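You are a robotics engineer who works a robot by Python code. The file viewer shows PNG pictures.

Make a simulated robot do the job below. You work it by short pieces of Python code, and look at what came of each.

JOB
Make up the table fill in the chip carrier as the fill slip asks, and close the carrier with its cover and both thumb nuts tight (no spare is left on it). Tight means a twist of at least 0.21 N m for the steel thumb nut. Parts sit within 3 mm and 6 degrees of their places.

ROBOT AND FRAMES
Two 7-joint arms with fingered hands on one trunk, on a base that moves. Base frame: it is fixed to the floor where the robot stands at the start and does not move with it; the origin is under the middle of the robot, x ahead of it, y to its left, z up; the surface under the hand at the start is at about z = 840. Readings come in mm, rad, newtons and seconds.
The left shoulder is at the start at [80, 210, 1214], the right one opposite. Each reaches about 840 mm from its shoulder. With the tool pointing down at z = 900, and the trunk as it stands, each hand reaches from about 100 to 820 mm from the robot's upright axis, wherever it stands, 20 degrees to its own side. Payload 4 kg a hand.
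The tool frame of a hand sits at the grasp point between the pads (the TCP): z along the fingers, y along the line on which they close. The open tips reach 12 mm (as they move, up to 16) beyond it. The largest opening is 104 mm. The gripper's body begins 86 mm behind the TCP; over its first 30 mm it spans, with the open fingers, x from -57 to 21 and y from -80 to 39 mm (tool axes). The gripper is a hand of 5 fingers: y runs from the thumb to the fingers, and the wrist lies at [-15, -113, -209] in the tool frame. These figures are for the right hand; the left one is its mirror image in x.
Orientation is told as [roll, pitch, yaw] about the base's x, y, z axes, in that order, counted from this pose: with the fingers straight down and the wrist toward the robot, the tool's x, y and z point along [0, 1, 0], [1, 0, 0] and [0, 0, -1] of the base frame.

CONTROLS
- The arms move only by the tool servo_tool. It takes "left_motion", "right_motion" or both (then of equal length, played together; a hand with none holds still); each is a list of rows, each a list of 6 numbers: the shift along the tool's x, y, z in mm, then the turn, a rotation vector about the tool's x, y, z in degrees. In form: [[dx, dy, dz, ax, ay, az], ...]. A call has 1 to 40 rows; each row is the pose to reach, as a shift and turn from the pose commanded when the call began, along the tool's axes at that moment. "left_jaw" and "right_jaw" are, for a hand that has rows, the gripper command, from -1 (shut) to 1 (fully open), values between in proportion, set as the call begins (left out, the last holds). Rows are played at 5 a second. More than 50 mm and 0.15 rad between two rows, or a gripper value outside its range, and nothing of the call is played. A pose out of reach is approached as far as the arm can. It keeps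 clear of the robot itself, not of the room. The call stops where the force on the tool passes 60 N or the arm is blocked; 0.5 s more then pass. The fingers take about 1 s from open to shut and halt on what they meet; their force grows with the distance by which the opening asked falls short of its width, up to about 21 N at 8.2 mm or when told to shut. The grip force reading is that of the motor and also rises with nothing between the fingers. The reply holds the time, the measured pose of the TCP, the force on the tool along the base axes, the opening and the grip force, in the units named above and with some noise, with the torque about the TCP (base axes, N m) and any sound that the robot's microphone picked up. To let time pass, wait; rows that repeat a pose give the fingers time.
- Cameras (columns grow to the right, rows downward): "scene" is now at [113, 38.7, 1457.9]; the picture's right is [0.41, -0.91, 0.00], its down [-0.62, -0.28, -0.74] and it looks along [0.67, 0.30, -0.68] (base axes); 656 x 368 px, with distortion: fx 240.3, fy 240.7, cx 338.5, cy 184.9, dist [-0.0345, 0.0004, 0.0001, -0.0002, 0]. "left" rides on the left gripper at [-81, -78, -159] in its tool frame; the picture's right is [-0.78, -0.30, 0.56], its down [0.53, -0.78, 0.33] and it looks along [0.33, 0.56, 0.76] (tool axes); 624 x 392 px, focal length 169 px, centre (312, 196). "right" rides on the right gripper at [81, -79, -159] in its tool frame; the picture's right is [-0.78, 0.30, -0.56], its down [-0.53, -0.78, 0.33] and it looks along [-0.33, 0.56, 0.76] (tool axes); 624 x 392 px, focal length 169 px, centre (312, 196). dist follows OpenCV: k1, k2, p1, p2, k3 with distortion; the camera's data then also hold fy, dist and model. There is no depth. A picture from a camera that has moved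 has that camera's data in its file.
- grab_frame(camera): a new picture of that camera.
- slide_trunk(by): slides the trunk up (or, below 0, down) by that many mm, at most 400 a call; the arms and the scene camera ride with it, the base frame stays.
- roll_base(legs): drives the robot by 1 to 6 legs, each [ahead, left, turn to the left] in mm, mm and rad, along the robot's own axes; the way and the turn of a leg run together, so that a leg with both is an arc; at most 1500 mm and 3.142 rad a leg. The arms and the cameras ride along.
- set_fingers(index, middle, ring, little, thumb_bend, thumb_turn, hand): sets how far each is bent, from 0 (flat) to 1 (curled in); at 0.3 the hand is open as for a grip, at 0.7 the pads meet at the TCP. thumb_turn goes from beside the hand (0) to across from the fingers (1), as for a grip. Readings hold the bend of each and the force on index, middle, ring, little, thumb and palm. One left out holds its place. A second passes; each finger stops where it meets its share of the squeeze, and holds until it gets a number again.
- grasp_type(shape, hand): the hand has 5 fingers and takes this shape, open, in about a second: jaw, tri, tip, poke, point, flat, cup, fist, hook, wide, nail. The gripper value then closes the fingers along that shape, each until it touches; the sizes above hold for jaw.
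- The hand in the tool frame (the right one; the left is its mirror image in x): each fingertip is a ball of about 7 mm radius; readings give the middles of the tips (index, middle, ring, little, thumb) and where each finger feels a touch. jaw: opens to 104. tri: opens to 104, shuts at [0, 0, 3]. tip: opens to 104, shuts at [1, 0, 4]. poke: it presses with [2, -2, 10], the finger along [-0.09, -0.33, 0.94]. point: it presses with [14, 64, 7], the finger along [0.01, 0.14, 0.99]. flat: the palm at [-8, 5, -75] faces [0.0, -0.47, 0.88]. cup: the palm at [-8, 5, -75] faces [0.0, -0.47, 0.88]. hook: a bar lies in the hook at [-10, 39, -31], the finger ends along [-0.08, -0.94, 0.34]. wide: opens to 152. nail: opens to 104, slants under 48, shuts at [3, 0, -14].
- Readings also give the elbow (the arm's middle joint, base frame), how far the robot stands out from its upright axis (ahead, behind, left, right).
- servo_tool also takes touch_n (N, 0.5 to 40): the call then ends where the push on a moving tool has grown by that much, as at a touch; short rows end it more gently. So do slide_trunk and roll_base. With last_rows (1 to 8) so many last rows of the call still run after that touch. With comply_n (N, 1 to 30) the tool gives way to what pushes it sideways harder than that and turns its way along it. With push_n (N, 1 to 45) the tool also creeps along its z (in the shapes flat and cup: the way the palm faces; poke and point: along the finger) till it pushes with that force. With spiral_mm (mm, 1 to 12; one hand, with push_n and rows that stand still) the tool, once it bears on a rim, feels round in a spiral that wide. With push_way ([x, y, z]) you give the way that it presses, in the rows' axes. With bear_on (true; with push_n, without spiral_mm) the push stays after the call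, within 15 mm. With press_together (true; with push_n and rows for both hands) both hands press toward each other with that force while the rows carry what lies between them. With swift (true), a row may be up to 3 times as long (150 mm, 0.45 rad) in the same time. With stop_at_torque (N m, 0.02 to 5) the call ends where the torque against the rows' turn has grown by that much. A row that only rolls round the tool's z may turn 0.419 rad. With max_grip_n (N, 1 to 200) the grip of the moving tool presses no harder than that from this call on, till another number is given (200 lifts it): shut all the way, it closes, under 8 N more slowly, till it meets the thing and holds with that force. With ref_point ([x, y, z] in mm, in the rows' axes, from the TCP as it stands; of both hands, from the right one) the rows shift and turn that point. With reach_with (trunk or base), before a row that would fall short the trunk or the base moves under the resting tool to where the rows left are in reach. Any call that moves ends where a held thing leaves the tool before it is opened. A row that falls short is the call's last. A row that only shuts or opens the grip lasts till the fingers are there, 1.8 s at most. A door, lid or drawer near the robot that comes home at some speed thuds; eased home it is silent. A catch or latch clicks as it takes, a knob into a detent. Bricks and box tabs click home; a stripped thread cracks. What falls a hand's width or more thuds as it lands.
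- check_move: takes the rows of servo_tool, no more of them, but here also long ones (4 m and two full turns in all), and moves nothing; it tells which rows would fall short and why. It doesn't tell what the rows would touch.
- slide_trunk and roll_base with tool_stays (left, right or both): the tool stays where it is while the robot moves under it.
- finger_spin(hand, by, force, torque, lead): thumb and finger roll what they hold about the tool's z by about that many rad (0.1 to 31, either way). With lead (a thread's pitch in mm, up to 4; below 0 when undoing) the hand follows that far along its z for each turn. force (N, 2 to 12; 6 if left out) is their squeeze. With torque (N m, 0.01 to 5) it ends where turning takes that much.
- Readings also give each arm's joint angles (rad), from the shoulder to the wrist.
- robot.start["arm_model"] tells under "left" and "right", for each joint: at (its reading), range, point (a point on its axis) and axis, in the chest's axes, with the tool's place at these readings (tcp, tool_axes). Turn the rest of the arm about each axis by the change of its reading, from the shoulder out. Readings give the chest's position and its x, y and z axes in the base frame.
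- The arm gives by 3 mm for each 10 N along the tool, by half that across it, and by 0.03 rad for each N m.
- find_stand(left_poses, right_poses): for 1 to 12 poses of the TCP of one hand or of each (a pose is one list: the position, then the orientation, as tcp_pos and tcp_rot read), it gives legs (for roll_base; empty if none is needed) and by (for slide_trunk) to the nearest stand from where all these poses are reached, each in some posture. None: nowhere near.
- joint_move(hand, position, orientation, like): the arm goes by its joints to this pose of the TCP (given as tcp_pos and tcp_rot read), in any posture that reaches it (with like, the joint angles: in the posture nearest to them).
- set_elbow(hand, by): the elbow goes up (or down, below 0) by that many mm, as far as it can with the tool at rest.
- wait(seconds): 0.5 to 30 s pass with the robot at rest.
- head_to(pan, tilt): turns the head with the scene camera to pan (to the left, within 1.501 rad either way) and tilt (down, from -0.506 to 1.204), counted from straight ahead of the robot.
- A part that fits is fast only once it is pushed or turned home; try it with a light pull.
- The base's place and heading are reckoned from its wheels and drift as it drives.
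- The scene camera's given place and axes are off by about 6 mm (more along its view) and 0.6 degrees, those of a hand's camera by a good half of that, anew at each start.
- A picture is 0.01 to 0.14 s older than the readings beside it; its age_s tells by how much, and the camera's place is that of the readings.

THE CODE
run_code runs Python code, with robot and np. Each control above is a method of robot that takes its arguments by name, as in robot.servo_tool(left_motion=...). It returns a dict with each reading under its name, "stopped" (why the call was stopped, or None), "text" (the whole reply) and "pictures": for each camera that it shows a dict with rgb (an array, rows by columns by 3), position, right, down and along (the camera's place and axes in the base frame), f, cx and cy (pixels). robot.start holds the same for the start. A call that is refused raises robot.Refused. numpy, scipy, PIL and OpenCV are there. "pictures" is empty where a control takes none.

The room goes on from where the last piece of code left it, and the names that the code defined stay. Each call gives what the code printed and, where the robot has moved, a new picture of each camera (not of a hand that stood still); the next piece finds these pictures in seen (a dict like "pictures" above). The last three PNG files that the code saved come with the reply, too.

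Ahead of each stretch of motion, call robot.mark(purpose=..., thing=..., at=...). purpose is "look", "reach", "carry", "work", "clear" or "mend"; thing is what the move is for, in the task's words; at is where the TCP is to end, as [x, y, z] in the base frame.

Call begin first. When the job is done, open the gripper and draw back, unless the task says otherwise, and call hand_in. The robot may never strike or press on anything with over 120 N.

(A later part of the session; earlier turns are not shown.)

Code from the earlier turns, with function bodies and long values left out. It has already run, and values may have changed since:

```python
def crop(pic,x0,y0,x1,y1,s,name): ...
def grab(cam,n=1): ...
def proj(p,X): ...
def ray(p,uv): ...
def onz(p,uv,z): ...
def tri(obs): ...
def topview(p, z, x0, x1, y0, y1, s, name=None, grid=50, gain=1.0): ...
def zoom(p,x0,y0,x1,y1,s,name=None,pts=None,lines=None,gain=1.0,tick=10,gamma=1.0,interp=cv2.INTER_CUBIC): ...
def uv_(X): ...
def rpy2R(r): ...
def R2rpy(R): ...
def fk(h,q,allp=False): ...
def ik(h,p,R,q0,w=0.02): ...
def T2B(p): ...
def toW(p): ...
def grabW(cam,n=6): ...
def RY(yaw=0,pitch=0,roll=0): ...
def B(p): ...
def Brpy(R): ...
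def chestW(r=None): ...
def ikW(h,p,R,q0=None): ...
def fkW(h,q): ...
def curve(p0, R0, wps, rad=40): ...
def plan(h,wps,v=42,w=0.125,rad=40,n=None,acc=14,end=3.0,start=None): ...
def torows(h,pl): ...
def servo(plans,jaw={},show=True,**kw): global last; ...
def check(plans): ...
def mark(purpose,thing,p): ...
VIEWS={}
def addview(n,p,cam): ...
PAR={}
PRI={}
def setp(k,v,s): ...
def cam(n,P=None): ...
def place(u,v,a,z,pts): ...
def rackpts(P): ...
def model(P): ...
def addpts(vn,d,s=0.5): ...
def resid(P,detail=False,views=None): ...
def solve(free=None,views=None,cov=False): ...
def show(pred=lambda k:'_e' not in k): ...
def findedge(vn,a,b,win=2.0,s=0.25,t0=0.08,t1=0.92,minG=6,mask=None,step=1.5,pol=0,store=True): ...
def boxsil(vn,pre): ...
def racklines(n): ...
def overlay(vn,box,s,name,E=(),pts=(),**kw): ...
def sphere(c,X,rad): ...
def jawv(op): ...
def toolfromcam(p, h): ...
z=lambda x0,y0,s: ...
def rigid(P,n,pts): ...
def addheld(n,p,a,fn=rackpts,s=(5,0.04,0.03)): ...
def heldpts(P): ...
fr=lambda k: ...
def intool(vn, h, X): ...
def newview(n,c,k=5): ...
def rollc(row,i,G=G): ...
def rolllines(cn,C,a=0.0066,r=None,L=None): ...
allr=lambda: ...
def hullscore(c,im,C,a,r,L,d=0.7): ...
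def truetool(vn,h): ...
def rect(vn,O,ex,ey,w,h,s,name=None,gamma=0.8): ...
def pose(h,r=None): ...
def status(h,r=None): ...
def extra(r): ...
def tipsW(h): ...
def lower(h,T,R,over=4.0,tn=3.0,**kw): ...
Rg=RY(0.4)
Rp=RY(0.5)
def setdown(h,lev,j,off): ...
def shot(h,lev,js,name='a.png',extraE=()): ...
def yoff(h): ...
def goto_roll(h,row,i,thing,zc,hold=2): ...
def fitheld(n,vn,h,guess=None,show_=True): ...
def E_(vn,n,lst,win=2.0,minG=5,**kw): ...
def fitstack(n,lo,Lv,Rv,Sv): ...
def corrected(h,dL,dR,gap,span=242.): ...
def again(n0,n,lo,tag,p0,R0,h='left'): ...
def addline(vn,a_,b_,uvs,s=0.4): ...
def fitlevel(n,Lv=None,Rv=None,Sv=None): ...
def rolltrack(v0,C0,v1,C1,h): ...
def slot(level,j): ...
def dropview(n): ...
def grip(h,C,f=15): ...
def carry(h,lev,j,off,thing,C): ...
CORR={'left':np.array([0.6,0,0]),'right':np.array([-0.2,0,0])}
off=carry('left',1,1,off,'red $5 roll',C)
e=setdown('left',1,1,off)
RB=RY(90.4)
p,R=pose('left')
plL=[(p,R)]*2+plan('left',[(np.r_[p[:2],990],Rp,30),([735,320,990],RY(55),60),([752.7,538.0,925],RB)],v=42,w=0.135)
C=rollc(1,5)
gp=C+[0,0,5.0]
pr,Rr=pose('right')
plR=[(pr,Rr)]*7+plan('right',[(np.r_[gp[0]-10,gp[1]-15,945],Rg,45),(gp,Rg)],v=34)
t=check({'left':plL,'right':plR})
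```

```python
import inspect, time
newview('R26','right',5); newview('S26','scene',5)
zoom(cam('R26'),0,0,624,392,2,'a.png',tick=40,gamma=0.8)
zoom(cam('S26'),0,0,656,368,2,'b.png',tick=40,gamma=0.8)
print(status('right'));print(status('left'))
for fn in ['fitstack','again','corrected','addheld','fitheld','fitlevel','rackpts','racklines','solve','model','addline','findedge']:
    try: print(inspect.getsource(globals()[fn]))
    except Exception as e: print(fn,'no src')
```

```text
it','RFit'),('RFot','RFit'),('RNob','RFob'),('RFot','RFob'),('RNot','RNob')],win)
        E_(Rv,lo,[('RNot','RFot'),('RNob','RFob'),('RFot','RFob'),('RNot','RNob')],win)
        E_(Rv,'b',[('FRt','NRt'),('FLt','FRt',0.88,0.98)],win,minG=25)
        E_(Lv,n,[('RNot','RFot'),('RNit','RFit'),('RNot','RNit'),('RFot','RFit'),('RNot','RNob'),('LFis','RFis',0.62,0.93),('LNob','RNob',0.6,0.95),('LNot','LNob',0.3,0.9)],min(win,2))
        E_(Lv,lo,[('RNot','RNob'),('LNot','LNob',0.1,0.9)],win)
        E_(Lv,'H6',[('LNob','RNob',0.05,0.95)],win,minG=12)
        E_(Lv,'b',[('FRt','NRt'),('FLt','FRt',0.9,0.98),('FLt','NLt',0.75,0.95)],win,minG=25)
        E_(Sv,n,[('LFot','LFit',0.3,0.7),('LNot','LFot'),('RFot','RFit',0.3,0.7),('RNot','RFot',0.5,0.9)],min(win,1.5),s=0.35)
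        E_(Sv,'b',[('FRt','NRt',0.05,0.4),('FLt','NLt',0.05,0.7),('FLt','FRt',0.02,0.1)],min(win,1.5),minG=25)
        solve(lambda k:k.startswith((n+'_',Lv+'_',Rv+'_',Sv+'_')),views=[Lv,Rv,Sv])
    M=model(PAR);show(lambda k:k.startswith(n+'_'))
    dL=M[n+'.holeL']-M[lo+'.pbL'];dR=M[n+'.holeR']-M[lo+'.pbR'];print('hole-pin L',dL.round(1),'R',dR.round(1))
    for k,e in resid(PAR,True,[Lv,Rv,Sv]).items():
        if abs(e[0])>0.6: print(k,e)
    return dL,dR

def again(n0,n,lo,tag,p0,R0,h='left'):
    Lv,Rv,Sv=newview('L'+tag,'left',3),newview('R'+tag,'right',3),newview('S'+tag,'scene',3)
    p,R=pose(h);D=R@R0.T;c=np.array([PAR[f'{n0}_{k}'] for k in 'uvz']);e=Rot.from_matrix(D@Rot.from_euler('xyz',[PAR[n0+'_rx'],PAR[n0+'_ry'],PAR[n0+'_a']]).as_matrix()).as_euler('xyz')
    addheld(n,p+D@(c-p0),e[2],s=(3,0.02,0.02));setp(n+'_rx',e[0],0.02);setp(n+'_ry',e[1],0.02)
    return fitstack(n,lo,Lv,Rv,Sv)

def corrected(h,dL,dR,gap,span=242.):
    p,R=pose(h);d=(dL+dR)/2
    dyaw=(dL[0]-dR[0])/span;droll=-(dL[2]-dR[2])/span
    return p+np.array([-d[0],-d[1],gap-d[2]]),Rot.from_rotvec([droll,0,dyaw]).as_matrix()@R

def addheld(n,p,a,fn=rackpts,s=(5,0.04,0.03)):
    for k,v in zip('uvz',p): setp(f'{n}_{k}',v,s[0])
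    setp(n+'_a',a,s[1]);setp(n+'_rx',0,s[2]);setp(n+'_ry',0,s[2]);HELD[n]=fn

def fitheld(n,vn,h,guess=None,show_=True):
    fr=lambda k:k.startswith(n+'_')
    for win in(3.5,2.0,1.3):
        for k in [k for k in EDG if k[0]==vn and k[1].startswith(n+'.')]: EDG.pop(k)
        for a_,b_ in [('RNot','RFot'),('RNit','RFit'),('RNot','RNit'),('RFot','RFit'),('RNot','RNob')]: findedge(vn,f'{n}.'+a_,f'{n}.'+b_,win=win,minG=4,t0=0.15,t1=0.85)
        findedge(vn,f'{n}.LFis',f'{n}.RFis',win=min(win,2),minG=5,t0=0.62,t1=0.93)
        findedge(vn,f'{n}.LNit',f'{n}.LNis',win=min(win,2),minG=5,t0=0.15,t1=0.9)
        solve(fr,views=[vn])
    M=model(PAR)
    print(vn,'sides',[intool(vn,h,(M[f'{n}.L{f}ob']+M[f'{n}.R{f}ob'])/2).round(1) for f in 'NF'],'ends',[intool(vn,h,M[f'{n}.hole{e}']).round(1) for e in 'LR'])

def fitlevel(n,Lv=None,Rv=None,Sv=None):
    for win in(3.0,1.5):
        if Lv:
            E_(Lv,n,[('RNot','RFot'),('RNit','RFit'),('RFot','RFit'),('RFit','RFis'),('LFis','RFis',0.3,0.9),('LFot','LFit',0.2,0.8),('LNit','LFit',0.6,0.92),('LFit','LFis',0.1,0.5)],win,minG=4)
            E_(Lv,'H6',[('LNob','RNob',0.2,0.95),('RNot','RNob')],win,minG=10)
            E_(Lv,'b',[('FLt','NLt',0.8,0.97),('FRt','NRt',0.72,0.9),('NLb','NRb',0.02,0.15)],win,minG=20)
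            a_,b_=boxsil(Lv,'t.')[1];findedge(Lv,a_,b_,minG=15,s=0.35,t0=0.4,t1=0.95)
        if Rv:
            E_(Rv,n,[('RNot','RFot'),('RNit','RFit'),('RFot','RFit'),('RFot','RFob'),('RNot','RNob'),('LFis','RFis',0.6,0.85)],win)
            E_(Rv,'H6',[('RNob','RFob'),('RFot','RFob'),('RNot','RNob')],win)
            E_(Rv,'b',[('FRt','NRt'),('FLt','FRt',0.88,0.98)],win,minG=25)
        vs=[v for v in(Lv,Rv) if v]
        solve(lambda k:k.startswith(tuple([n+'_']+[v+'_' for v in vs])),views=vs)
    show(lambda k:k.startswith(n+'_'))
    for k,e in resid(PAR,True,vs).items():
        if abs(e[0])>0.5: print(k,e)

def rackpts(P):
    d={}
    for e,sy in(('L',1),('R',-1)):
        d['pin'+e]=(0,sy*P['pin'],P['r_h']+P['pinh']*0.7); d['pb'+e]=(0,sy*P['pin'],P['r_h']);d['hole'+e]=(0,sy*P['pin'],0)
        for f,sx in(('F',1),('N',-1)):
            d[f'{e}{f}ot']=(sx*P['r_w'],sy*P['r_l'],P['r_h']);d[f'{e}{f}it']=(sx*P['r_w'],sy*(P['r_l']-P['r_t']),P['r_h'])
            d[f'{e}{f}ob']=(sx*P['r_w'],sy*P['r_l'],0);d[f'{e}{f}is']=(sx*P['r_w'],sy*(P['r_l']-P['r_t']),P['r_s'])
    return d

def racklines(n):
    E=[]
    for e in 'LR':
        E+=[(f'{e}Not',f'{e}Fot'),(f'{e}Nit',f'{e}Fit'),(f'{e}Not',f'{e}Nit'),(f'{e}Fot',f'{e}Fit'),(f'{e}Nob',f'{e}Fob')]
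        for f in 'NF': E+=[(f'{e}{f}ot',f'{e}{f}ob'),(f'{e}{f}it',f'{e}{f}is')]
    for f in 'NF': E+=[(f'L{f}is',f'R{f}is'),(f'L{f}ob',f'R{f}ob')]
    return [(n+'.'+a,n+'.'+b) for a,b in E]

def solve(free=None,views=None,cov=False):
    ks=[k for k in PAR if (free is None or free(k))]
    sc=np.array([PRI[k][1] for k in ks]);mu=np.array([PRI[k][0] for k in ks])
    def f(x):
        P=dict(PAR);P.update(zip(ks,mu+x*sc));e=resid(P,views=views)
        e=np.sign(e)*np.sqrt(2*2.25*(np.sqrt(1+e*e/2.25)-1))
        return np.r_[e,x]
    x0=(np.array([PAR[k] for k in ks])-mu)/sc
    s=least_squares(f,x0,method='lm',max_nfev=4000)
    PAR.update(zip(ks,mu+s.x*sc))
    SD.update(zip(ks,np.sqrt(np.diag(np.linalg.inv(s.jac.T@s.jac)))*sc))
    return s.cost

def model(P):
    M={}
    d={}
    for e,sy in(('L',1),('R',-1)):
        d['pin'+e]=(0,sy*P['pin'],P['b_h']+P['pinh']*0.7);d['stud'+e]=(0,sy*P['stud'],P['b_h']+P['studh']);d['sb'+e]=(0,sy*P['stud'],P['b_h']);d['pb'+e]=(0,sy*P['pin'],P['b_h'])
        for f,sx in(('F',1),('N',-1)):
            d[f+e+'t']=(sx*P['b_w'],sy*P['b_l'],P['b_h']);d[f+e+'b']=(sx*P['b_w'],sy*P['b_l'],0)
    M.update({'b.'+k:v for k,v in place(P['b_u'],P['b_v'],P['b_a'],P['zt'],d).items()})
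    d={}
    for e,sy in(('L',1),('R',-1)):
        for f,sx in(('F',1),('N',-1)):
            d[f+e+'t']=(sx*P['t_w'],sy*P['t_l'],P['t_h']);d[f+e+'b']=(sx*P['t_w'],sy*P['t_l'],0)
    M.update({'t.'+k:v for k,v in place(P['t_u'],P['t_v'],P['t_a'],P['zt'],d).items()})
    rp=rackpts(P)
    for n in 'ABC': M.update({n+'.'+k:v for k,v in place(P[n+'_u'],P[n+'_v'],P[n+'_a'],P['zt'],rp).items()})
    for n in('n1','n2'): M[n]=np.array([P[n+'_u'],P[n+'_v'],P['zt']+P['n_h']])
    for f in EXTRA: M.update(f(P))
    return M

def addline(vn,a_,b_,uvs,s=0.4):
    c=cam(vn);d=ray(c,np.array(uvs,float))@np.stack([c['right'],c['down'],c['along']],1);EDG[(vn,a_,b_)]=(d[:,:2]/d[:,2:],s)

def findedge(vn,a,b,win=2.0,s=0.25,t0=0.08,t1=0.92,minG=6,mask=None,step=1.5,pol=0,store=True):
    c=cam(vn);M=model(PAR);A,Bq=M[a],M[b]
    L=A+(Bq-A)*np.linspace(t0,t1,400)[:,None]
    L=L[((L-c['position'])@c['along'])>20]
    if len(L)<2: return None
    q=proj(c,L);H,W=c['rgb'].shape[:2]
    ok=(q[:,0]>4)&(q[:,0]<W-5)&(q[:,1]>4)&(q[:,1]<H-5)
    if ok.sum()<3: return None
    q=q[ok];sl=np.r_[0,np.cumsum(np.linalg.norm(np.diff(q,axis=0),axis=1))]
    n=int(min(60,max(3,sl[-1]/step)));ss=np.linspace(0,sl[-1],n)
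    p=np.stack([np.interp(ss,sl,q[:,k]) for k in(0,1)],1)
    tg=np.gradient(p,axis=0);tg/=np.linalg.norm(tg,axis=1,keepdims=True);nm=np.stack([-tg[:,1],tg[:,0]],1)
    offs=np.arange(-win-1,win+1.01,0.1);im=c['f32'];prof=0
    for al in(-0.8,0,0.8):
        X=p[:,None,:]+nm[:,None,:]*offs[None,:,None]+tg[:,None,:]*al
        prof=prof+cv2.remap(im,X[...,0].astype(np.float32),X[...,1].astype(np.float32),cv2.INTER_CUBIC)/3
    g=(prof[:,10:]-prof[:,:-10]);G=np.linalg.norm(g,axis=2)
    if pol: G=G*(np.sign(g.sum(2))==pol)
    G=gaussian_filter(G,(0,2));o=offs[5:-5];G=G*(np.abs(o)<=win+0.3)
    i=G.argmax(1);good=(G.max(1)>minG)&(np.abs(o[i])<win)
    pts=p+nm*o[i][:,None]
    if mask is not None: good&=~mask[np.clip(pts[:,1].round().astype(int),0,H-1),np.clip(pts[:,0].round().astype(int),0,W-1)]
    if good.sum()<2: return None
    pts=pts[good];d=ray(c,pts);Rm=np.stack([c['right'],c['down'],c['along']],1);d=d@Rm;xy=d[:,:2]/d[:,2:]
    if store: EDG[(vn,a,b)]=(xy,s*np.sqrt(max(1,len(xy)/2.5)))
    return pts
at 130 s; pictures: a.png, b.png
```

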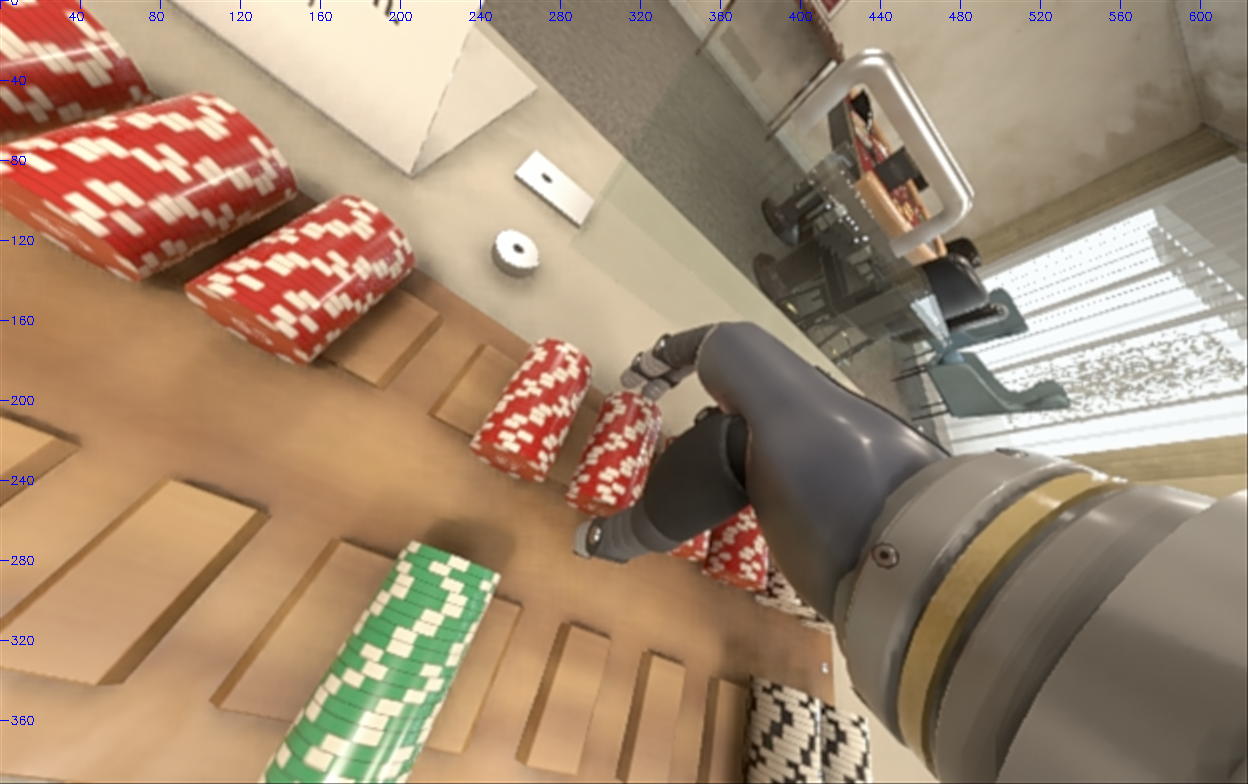

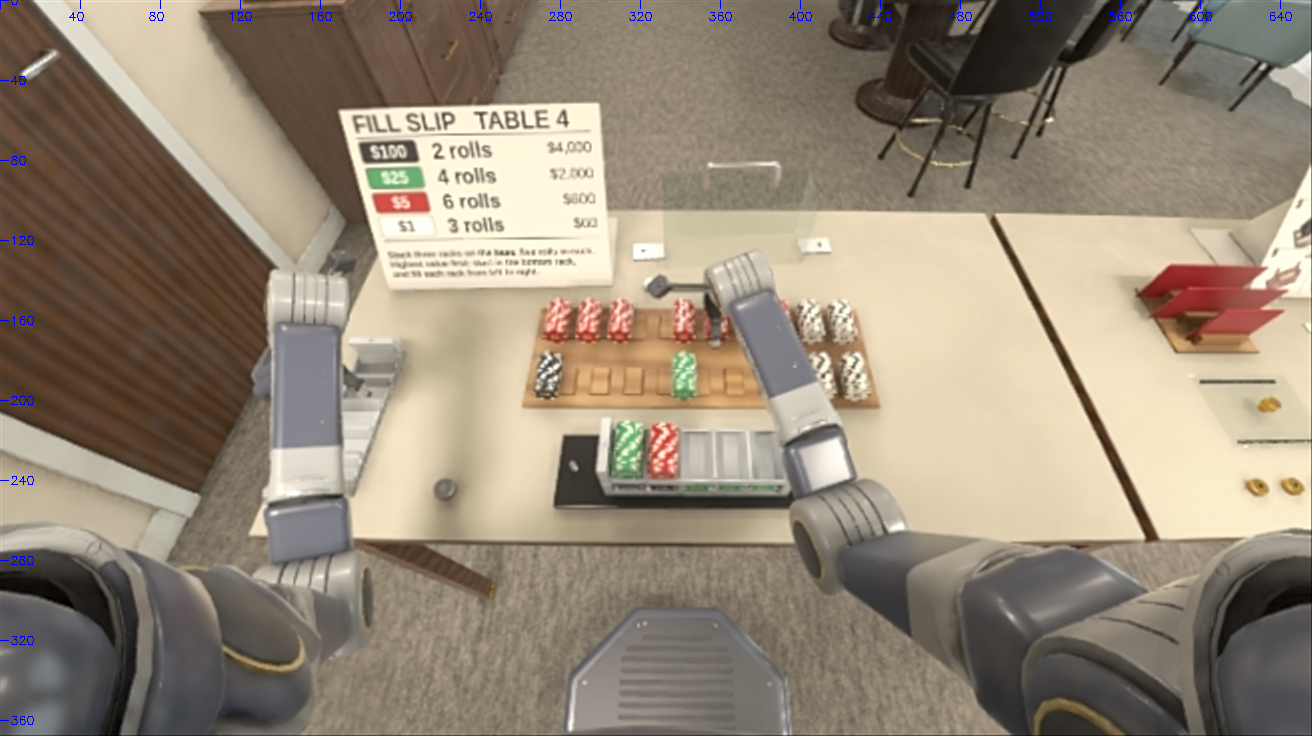

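```python
h='right'
off=grip(h,C,f=15)
off=carry(h,1,2,off,'red roll',C)
shot(h,1,[1,2,3],extraE=racklines('H23'))
print(off,CORR)
```

```text
t 130.9 rows 1 stopped None 
  right p=[935.8 -27.  873.4] rpy=[-0.03 -0.01  0.41] rd=[-0.7  1.1  0.9] F=[-0.3  0.3  1.2] T=[-0.02 -0.03  0.01] open=60.4 grip=14.6 ff=[4.6, 4.5, 0.0, 0.0, 9.3, 0.1] elbow=[ 533. -136. 1032.] touch=[[7.9, 31.9, 4.0], [-9.0, 32.3, 3.9], None, None, [0.1, -33.7, 2.2]]
t 134.2 rows 15 stopped None 
  right p=[674.1   7.3 945.2] rpy=[-0.05 -0.11  0.38] rd=[-1.8  0.1 -1. ] F=[ 0.5  0.4 -2.2] T=[-0.02 -0.03  0.  ] open=59.1 grip=14.9 ff=[7.4, 7.2, 0.0, 0.0, 14.7, 0.0] elbow=[ 378. -192.  992.] touch=[[8.4, 32.2, 4.2], [-8.4, 31.8, 3.6], None, None, [0.0, -34.3, 3.2]]
  track [-0.4  0.2  0.3  0.1  0.   0. ] cost 40
  off [-1.2 -1.3 -5.4] seen [-1.6 -1.1 -5. ] q [-0.56  0.   -0.23  2.06 -0.44 -1.57  0.68]
[-1.39 -1.11 -5.04] {'left': array([0.6, 0. , 0. ]), 'right': array([-0.2,  0. ,  0. ])}
at 134 s; pictures: scene, right, a.png
```

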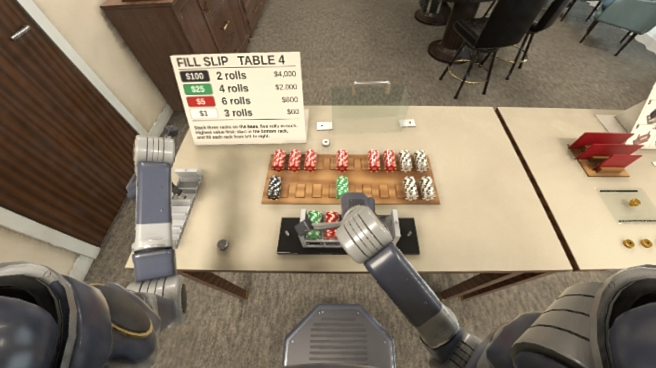

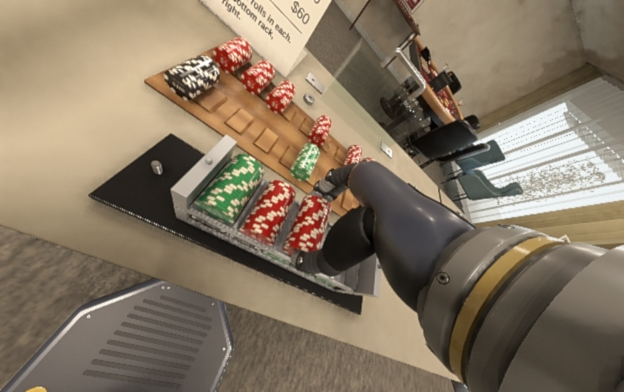

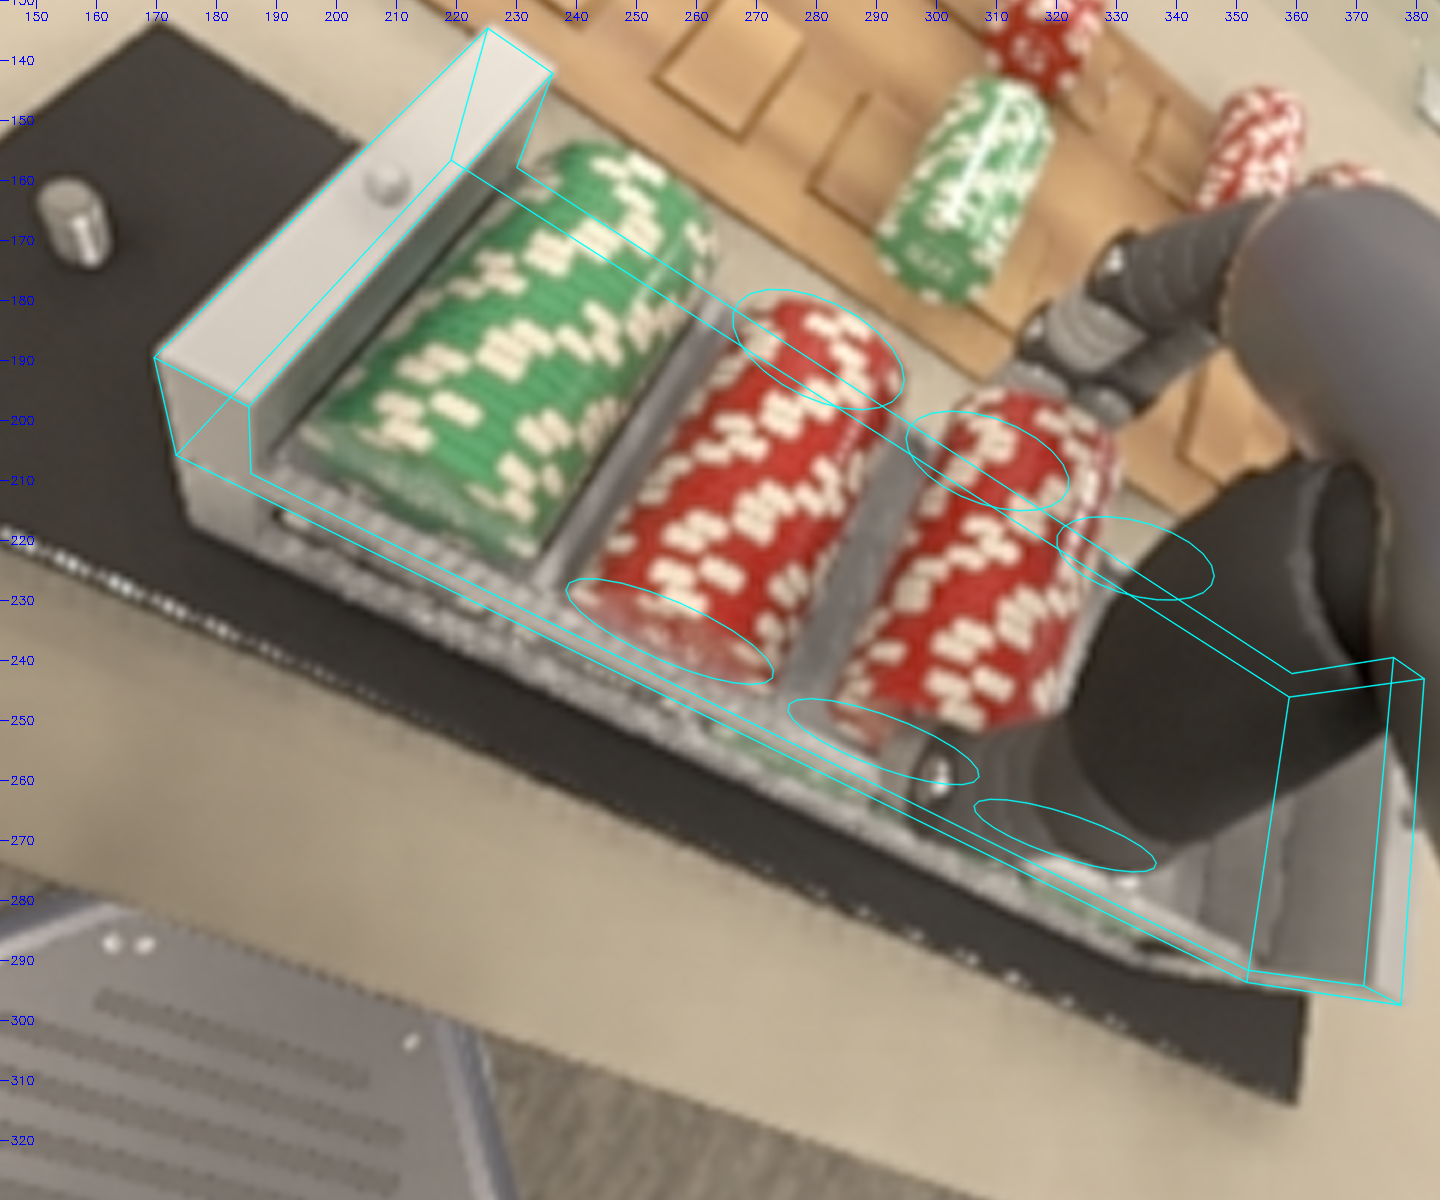

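```python
newview('R27','right',3);newview('S27','scene',5)
e=setdown(h,1,2,off)
assert abs(e[2])<4 and np.abs(e[:2]).max()<2.5
C=goto_roll(h,1,6,'red roll',975)
newview('R28','right',3)
off=grip(h,C,f=15)
off=carry(h,1,3,off,'red roll',C)
shot(h,1,[1,2,3],extraE=racklines('H23'))
```

```text
t 136.1 rows 9 stopped stopped in row 7 (right hand): the force on the tool changed by as much as was asked; the commanded pose now lies on the row's line, as far along as the tool got 
  right p=[672.8   8.1 928.2] rpy=[ 0.02 -0.02  0.49] rd=[-0.3  1.9 -0.3] F=[ 0.4 -0.7 -1. ] T=[0.02 0.   0.01] open=58.8 grip=15.5 ff=[7.5, 7.5, 0.0, 0.0, 14.7, 0.1] elbow=[ 368. -197.  995.] touch=[[7.7, 32.8, 4.3], [-7.3, 32.0, 4.1], None, None, [-0.2, -34.0, 3.0]]
  roll err [-1.6 -0.3  1.7]
t 140.4 rows 15 stopped None 
  right p=[936.3 -79.5 870.7] rpy=[-0.01  0.17  0.44] rd=[-2.8  0.7 -0.8] F=[ 0.4  0.1 -0.1] T=[0.   0.02 0.  ] open=83.6 grip=0.1 ff=[0.0, 0.0, 0.0, 0.1, 0.0, 0.0] elbow=[ 528. -150. 1027.] touch=None
t 142.3 rows 1 stopped None 
  right p=[936.  -79.6 870.8] rpy=[-0.01  0.18  0.41] rd=[-2.8  0.7 -0.9] F=[-0.8 -0.3 -0.3] T=[-0.01  0.01  0.02] open=59.6 grip=15.1 ff=[6.8, 7.3, 0.1, 0.0, 14.4, 0.1] elbow=[ 528. -150. 1027.] touch=[[8.2, 32.6, 4.5], [-9.2, 33.1, 4.1], None, None, [0.2, -33.1, 2.8]]
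t 145.7 rows 15 stopped None 
  right p=[671.3 -36.2 939.8] rpy=[-0.08  0.22  0.46] rd=[-0.8 -0.2  0.3] F=[ 0.8  0.1 -1.6] T=[ 0.   -0.04  0.01] open=59.6 grip=15.0 ff=[7.0, 7.3, 0.1, 0.0, 14.1, 0.1] elbow=[ 347. -205.  996.] touch=[[8.0, 32.9, 3.8], [-8.9, 33.2, 3.8], None, None, [-0.9, -32.7, 2.8]]
  track [ 0.6 -0.5 -1.9  2.  -1.6  0.4] cost 44
  off [ 0.1 -2.7 -2.8] seen [ 0.7 -3.2 -4.7] q [-0.45 -0.12 -0.18  2.14 -0.38 -1.48  0.55]
at 146 s; pictures: scene, right, a.png
```

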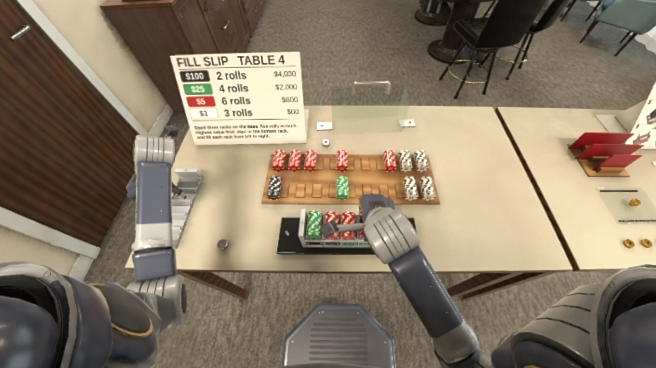

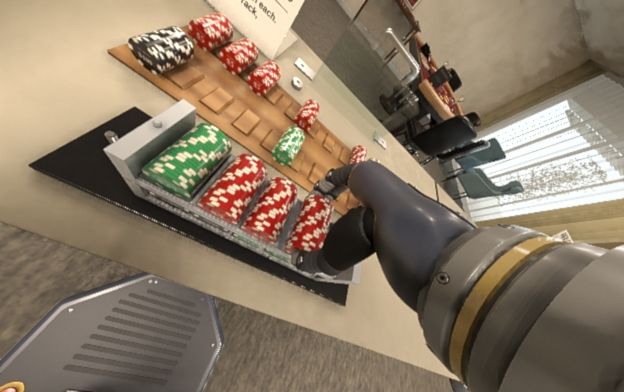

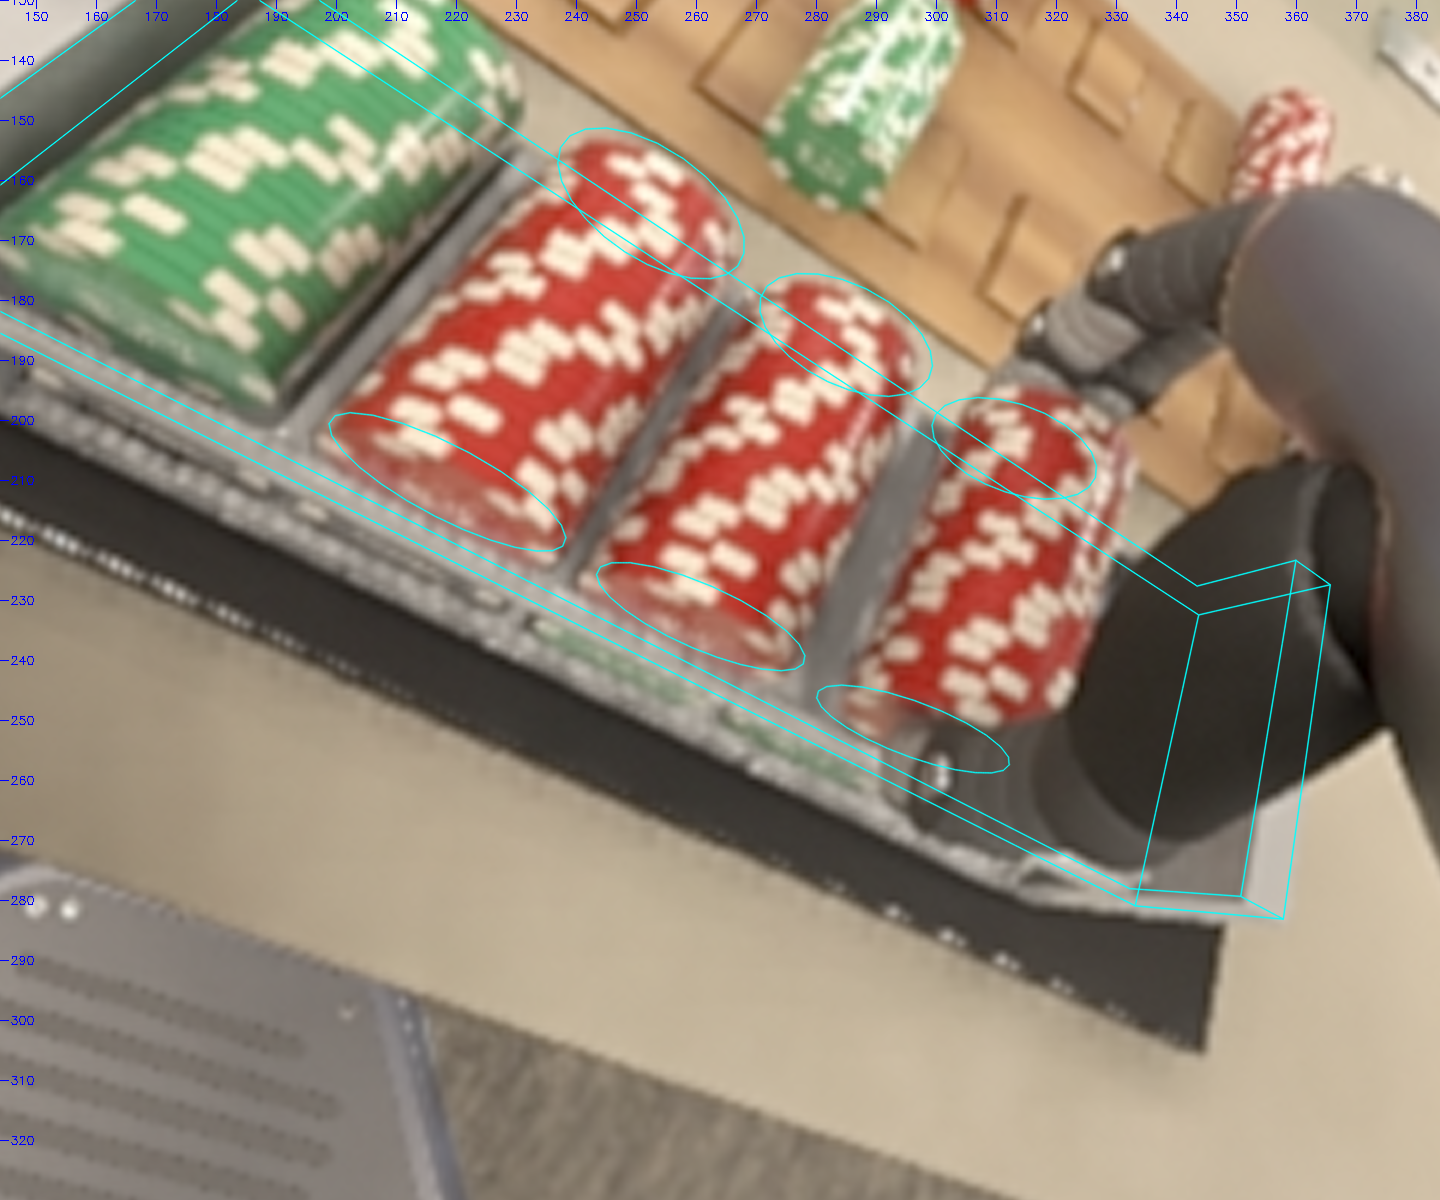

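```python
e=setdown(h,1,3,off)
assert abs(e[2])<4 and np.abs(e[:2]).max()<2.5
C=goto_roll(h,1,7,'red roll',975)
newview('R29','right',3)
off=grip(h,C,f=15)
off=carry(h,1,4,off,'red roll',C)
shot(h,1,[2,3,4],extraE=racklines('H23'))
```

```text
t 147.8 rows 7 stopped stopped in row 7 (right hand): the force on the tool changed by as much as was asked; the commanded pose now lies on the row's line, as far along as the tool got 
  right p=[674.9 -36.6 926.1] rpy=[-0.09 -0.08  0.39] rd=[-1.9 -0.2 -1.7] F=[-0.6  0.6  0.4] T=[ 0.02  0.04 -0.02] open=59.6 grip=14.9 ff=[7.2, 7.3, 0.0, 0.1, 14.3, 0.1] elbow=[ 339. -206. 1002.] touch=[[7.4, 32.7, 4.7], [-8.8, 32.4, 4.5], None, None, [0.2, -33.2, 2.5]]
  roll err [ 2.  -1.1 -0. ]
t 152.0 rows 15 stopped None 
  right p=[ 936.6 -135.6  872.3] rpy=[ 0.39 -0.12  0.48] rd=[-3.6  2.  -0.4] F=[ 0.4  0.6 -0.1] T=[ 0.   -0.04  0.02] open=83.7 grip=0.0 ff=[0.0, 0.1, 0.0, 0.0, 0.1, 0.0] elbow=[ 524. -164. 1026.] touch=None
t 153.7 rows 1 stopped None 
  right p=[ 936.5 -135.3  872.6] rpy=[ 0.38 -0.15  0.5 ] rd=[-3.5  2.  -0.5] F=[0.2 0.  0.3] T=[ 0.03 -0.02  0.02] open=60.4 grip=15.1 ff=[7.5, 6.7, 0.1, 0.1, 14.5, 0.1] elbow=[ 524. -164. 1026.] touch=[[7.4, 32.6, 3.7], [-8.7, 31.9, 3.8], None, None, [-0.3, -32.6, 3.5]]
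t 157.1 rows 15 stopped None 
  right p=[672.6 -81.3 942.6] rpy=[-0.18 -0.26  0.3 ] rd=[-0.6  0.4 -0.9] F=[-0.1 -0.8 -2.4] T=[ 0.04  0.01 -0.03] open=60.2 grip=14.5 ff=[7.5, 6.9, 0.1, 0.0, 14.3, 0.0] elbow=[ 317. -205. 1008.] touch=[[8.5, 32.7, 4.3], [-9.7, 33.0, 3.9], None, None, [-0.1, -33.0, 3.4]]
  track [-0.8 -0.4 -0.4 -0.5 -0.2 -0.1] cost 45
  off [-0.5 -1.  -4.6] seen [-1.3 -1.4 -5. ] q [-0.32 -0.21 -0.11  2.22 -0.28 -1.41  0.38]
at 157 s; pictures: scene, right, a.png
```

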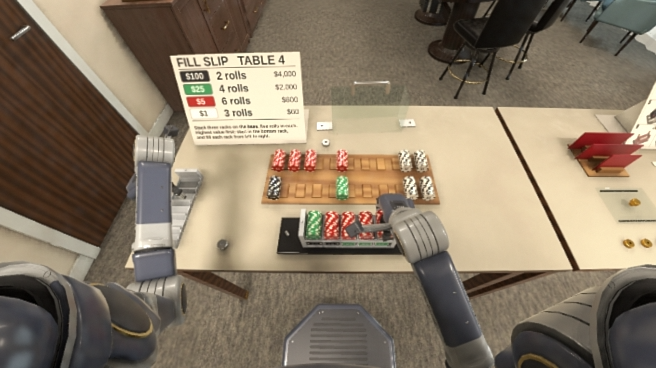

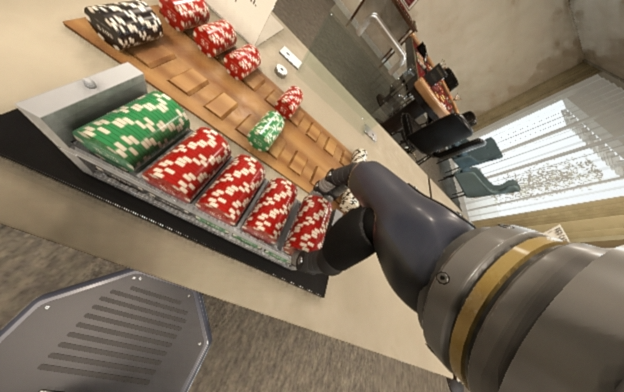

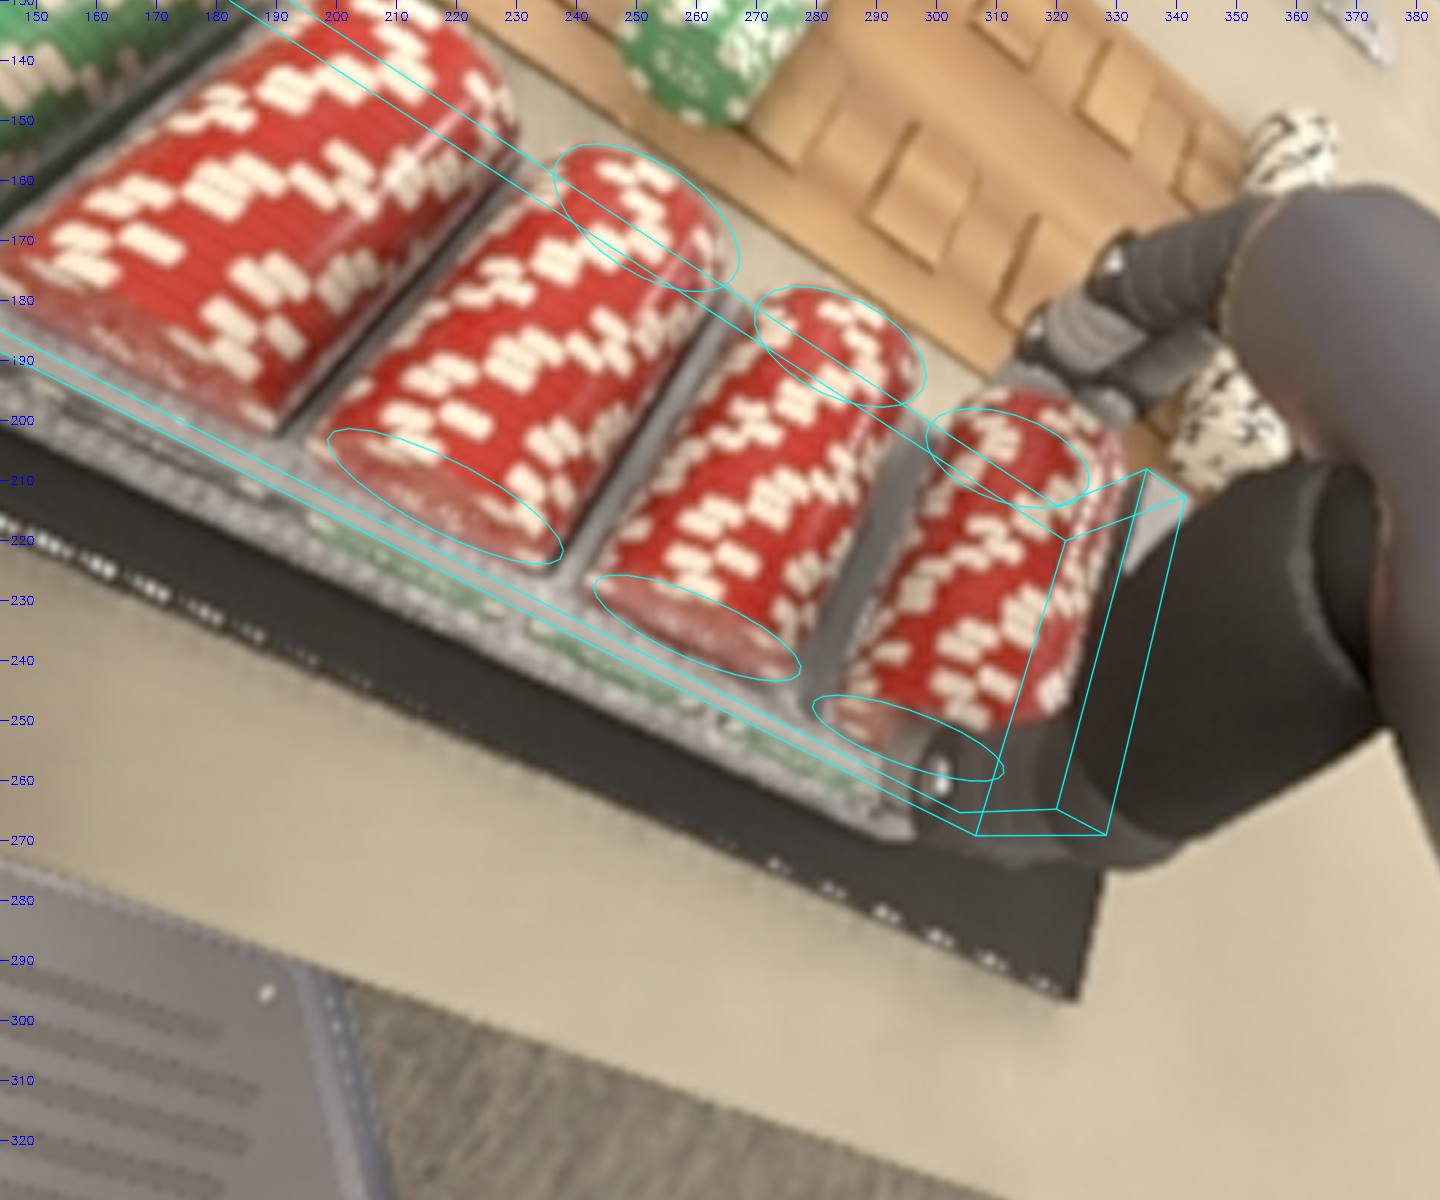

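```python
e=setdown(h,1,4,off)
import linecache
ks=[k for k in linecache.cache if not k.startswith('/')]
print(len(ks),ks[-5:])
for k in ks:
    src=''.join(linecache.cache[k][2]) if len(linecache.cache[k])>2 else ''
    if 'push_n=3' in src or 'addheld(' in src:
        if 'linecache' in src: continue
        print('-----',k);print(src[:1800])
```

```text
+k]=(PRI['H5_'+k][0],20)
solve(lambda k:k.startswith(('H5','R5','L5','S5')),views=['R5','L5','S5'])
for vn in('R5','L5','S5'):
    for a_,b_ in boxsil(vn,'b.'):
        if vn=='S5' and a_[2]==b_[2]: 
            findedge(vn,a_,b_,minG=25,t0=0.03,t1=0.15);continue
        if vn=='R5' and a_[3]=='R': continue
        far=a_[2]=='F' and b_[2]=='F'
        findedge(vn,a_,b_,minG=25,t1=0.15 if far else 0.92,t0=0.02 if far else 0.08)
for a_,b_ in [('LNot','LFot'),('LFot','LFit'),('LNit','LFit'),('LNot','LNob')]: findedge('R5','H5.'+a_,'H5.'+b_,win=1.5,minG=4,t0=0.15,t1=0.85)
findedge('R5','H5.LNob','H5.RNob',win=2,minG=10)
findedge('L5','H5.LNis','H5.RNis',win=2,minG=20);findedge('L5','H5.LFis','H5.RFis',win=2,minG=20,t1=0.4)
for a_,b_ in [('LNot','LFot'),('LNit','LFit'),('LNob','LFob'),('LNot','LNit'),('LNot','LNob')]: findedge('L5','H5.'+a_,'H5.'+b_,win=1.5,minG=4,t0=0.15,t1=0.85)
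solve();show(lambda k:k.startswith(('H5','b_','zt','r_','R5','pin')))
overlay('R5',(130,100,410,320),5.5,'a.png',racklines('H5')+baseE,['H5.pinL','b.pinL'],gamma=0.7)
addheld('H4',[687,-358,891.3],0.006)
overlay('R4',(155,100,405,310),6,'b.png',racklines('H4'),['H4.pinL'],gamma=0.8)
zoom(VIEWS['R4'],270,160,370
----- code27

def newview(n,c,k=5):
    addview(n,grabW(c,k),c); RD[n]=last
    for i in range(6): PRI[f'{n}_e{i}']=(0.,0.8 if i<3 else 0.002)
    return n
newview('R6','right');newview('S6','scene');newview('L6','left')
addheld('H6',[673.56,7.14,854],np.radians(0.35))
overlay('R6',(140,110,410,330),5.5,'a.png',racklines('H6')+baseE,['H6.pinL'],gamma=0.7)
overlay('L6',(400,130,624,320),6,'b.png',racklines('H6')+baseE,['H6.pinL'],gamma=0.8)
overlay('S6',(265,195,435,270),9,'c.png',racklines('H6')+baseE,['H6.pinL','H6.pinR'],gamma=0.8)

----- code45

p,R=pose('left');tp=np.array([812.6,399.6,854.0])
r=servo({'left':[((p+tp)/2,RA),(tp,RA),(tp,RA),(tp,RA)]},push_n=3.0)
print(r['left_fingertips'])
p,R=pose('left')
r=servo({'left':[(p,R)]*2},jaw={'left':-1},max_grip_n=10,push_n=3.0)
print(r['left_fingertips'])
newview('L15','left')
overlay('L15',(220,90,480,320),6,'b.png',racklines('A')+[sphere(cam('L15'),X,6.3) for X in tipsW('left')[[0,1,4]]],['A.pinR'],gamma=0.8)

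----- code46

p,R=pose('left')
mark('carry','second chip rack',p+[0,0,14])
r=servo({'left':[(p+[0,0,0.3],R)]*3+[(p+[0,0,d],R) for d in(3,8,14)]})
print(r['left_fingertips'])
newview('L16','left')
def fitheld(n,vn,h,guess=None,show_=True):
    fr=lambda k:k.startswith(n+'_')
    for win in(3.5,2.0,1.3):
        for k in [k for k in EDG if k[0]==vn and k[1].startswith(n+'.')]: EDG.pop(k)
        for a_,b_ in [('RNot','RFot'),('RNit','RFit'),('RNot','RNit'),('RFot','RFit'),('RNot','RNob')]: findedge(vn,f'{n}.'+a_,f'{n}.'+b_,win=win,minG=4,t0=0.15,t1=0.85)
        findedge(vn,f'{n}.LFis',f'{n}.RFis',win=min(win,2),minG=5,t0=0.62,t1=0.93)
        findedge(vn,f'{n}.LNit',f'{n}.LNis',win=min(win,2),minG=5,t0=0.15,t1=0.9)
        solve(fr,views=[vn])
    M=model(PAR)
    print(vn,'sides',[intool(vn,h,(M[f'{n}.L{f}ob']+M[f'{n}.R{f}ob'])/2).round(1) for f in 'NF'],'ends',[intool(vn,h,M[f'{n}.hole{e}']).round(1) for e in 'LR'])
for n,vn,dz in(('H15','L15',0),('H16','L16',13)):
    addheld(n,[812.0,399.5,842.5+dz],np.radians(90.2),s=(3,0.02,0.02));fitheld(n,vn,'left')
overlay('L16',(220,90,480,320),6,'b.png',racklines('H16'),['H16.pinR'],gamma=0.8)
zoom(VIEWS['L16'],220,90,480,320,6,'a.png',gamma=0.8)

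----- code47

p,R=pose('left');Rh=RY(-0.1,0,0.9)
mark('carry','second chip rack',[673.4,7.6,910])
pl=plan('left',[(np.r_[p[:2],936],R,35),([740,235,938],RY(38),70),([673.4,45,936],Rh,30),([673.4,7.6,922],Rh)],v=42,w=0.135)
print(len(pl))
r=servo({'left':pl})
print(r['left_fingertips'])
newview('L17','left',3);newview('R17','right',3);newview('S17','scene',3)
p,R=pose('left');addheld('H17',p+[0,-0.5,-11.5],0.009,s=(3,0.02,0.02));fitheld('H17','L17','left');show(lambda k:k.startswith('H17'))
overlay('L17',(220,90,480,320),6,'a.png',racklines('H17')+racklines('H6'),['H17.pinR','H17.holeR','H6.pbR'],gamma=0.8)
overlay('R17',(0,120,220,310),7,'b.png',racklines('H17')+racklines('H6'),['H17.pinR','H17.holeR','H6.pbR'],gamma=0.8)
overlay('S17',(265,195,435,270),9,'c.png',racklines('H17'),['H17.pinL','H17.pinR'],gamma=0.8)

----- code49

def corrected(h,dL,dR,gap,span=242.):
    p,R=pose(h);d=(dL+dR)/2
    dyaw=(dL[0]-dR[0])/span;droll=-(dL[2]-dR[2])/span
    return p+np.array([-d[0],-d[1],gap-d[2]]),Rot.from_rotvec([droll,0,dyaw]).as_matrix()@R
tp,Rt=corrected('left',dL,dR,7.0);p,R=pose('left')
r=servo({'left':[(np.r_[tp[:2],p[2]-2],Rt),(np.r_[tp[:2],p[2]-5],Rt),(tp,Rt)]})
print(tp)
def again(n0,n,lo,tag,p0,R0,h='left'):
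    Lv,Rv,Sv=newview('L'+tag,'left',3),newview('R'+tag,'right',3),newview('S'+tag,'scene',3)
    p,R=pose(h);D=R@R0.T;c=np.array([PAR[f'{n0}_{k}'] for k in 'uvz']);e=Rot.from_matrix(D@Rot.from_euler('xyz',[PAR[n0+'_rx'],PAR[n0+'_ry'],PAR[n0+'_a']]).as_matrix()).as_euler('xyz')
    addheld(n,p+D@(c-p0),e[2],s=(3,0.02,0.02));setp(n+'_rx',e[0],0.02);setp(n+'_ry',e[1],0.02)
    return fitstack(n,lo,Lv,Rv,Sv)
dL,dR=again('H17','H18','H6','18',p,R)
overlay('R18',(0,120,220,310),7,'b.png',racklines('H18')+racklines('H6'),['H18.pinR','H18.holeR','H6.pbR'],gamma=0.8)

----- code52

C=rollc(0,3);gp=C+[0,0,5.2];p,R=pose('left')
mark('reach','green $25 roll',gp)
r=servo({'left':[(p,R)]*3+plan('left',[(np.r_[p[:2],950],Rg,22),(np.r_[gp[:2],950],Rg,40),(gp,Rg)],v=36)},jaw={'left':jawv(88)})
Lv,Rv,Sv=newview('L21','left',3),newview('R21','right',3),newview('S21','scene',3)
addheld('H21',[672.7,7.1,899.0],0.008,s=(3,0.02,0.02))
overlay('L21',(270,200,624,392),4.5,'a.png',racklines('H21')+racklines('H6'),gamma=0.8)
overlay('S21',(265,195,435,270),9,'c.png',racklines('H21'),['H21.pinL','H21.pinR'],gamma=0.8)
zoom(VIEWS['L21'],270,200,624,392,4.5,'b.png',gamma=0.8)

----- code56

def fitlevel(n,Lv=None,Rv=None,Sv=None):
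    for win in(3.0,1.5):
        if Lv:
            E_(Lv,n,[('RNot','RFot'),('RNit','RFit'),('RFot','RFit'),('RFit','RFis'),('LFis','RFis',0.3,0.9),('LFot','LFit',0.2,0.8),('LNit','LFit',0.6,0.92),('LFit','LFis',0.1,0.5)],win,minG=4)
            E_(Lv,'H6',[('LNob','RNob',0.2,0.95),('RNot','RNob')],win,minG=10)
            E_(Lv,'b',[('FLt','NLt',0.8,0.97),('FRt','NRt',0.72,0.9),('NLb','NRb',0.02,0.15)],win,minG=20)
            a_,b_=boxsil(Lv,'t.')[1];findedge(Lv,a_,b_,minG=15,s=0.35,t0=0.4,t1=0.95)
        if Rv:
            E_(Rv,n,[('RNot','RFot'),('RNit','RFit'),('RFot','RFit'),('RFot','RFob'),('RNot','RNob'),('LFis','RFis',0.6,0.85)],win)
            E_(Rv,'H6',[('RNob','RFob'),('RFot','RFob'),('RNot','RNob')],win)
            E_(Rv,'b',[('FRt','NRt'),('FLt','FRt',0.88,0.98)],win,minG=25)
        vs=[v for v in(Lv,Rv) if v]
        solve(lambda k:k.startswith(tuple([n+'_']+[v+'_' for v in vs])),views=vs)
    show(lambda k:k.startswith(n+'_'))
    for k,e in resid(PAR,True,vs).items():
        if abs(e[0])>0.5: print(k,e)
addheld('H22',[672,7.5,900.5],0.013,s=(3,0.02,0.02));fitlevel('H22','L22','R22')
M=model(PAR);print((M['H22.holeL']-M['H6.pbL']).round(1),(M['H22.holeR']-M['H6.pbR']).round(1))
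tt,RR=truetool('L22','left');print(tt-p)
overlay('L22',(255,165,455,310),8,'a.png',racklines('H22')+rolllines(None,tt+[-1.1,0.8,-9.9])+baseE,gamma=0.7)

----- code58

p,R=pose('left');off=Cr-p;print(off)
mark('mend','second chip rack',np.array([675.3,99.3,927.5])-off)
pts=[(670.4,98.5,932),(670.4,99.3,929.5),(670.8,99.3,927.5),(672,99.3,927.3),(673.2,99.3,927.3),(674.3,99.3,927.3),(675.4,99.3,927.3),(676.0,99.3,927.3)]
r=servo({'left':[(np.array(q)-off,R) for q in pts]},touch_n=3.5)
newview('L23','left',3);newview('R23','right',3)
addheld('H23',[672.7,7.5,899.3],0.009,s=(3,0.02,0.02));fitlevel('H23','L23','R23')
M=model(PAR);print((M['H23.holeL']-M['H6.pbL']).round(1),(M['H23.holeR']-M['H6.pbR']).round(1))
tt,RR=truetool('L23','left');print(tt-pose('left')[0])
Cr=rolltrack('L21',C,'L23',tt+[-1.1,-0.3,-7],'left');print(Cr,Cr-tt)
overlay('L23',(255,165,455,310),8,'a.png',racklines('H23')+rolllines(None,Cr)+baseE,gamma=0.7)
at 159 s; pictures: scene, right
```

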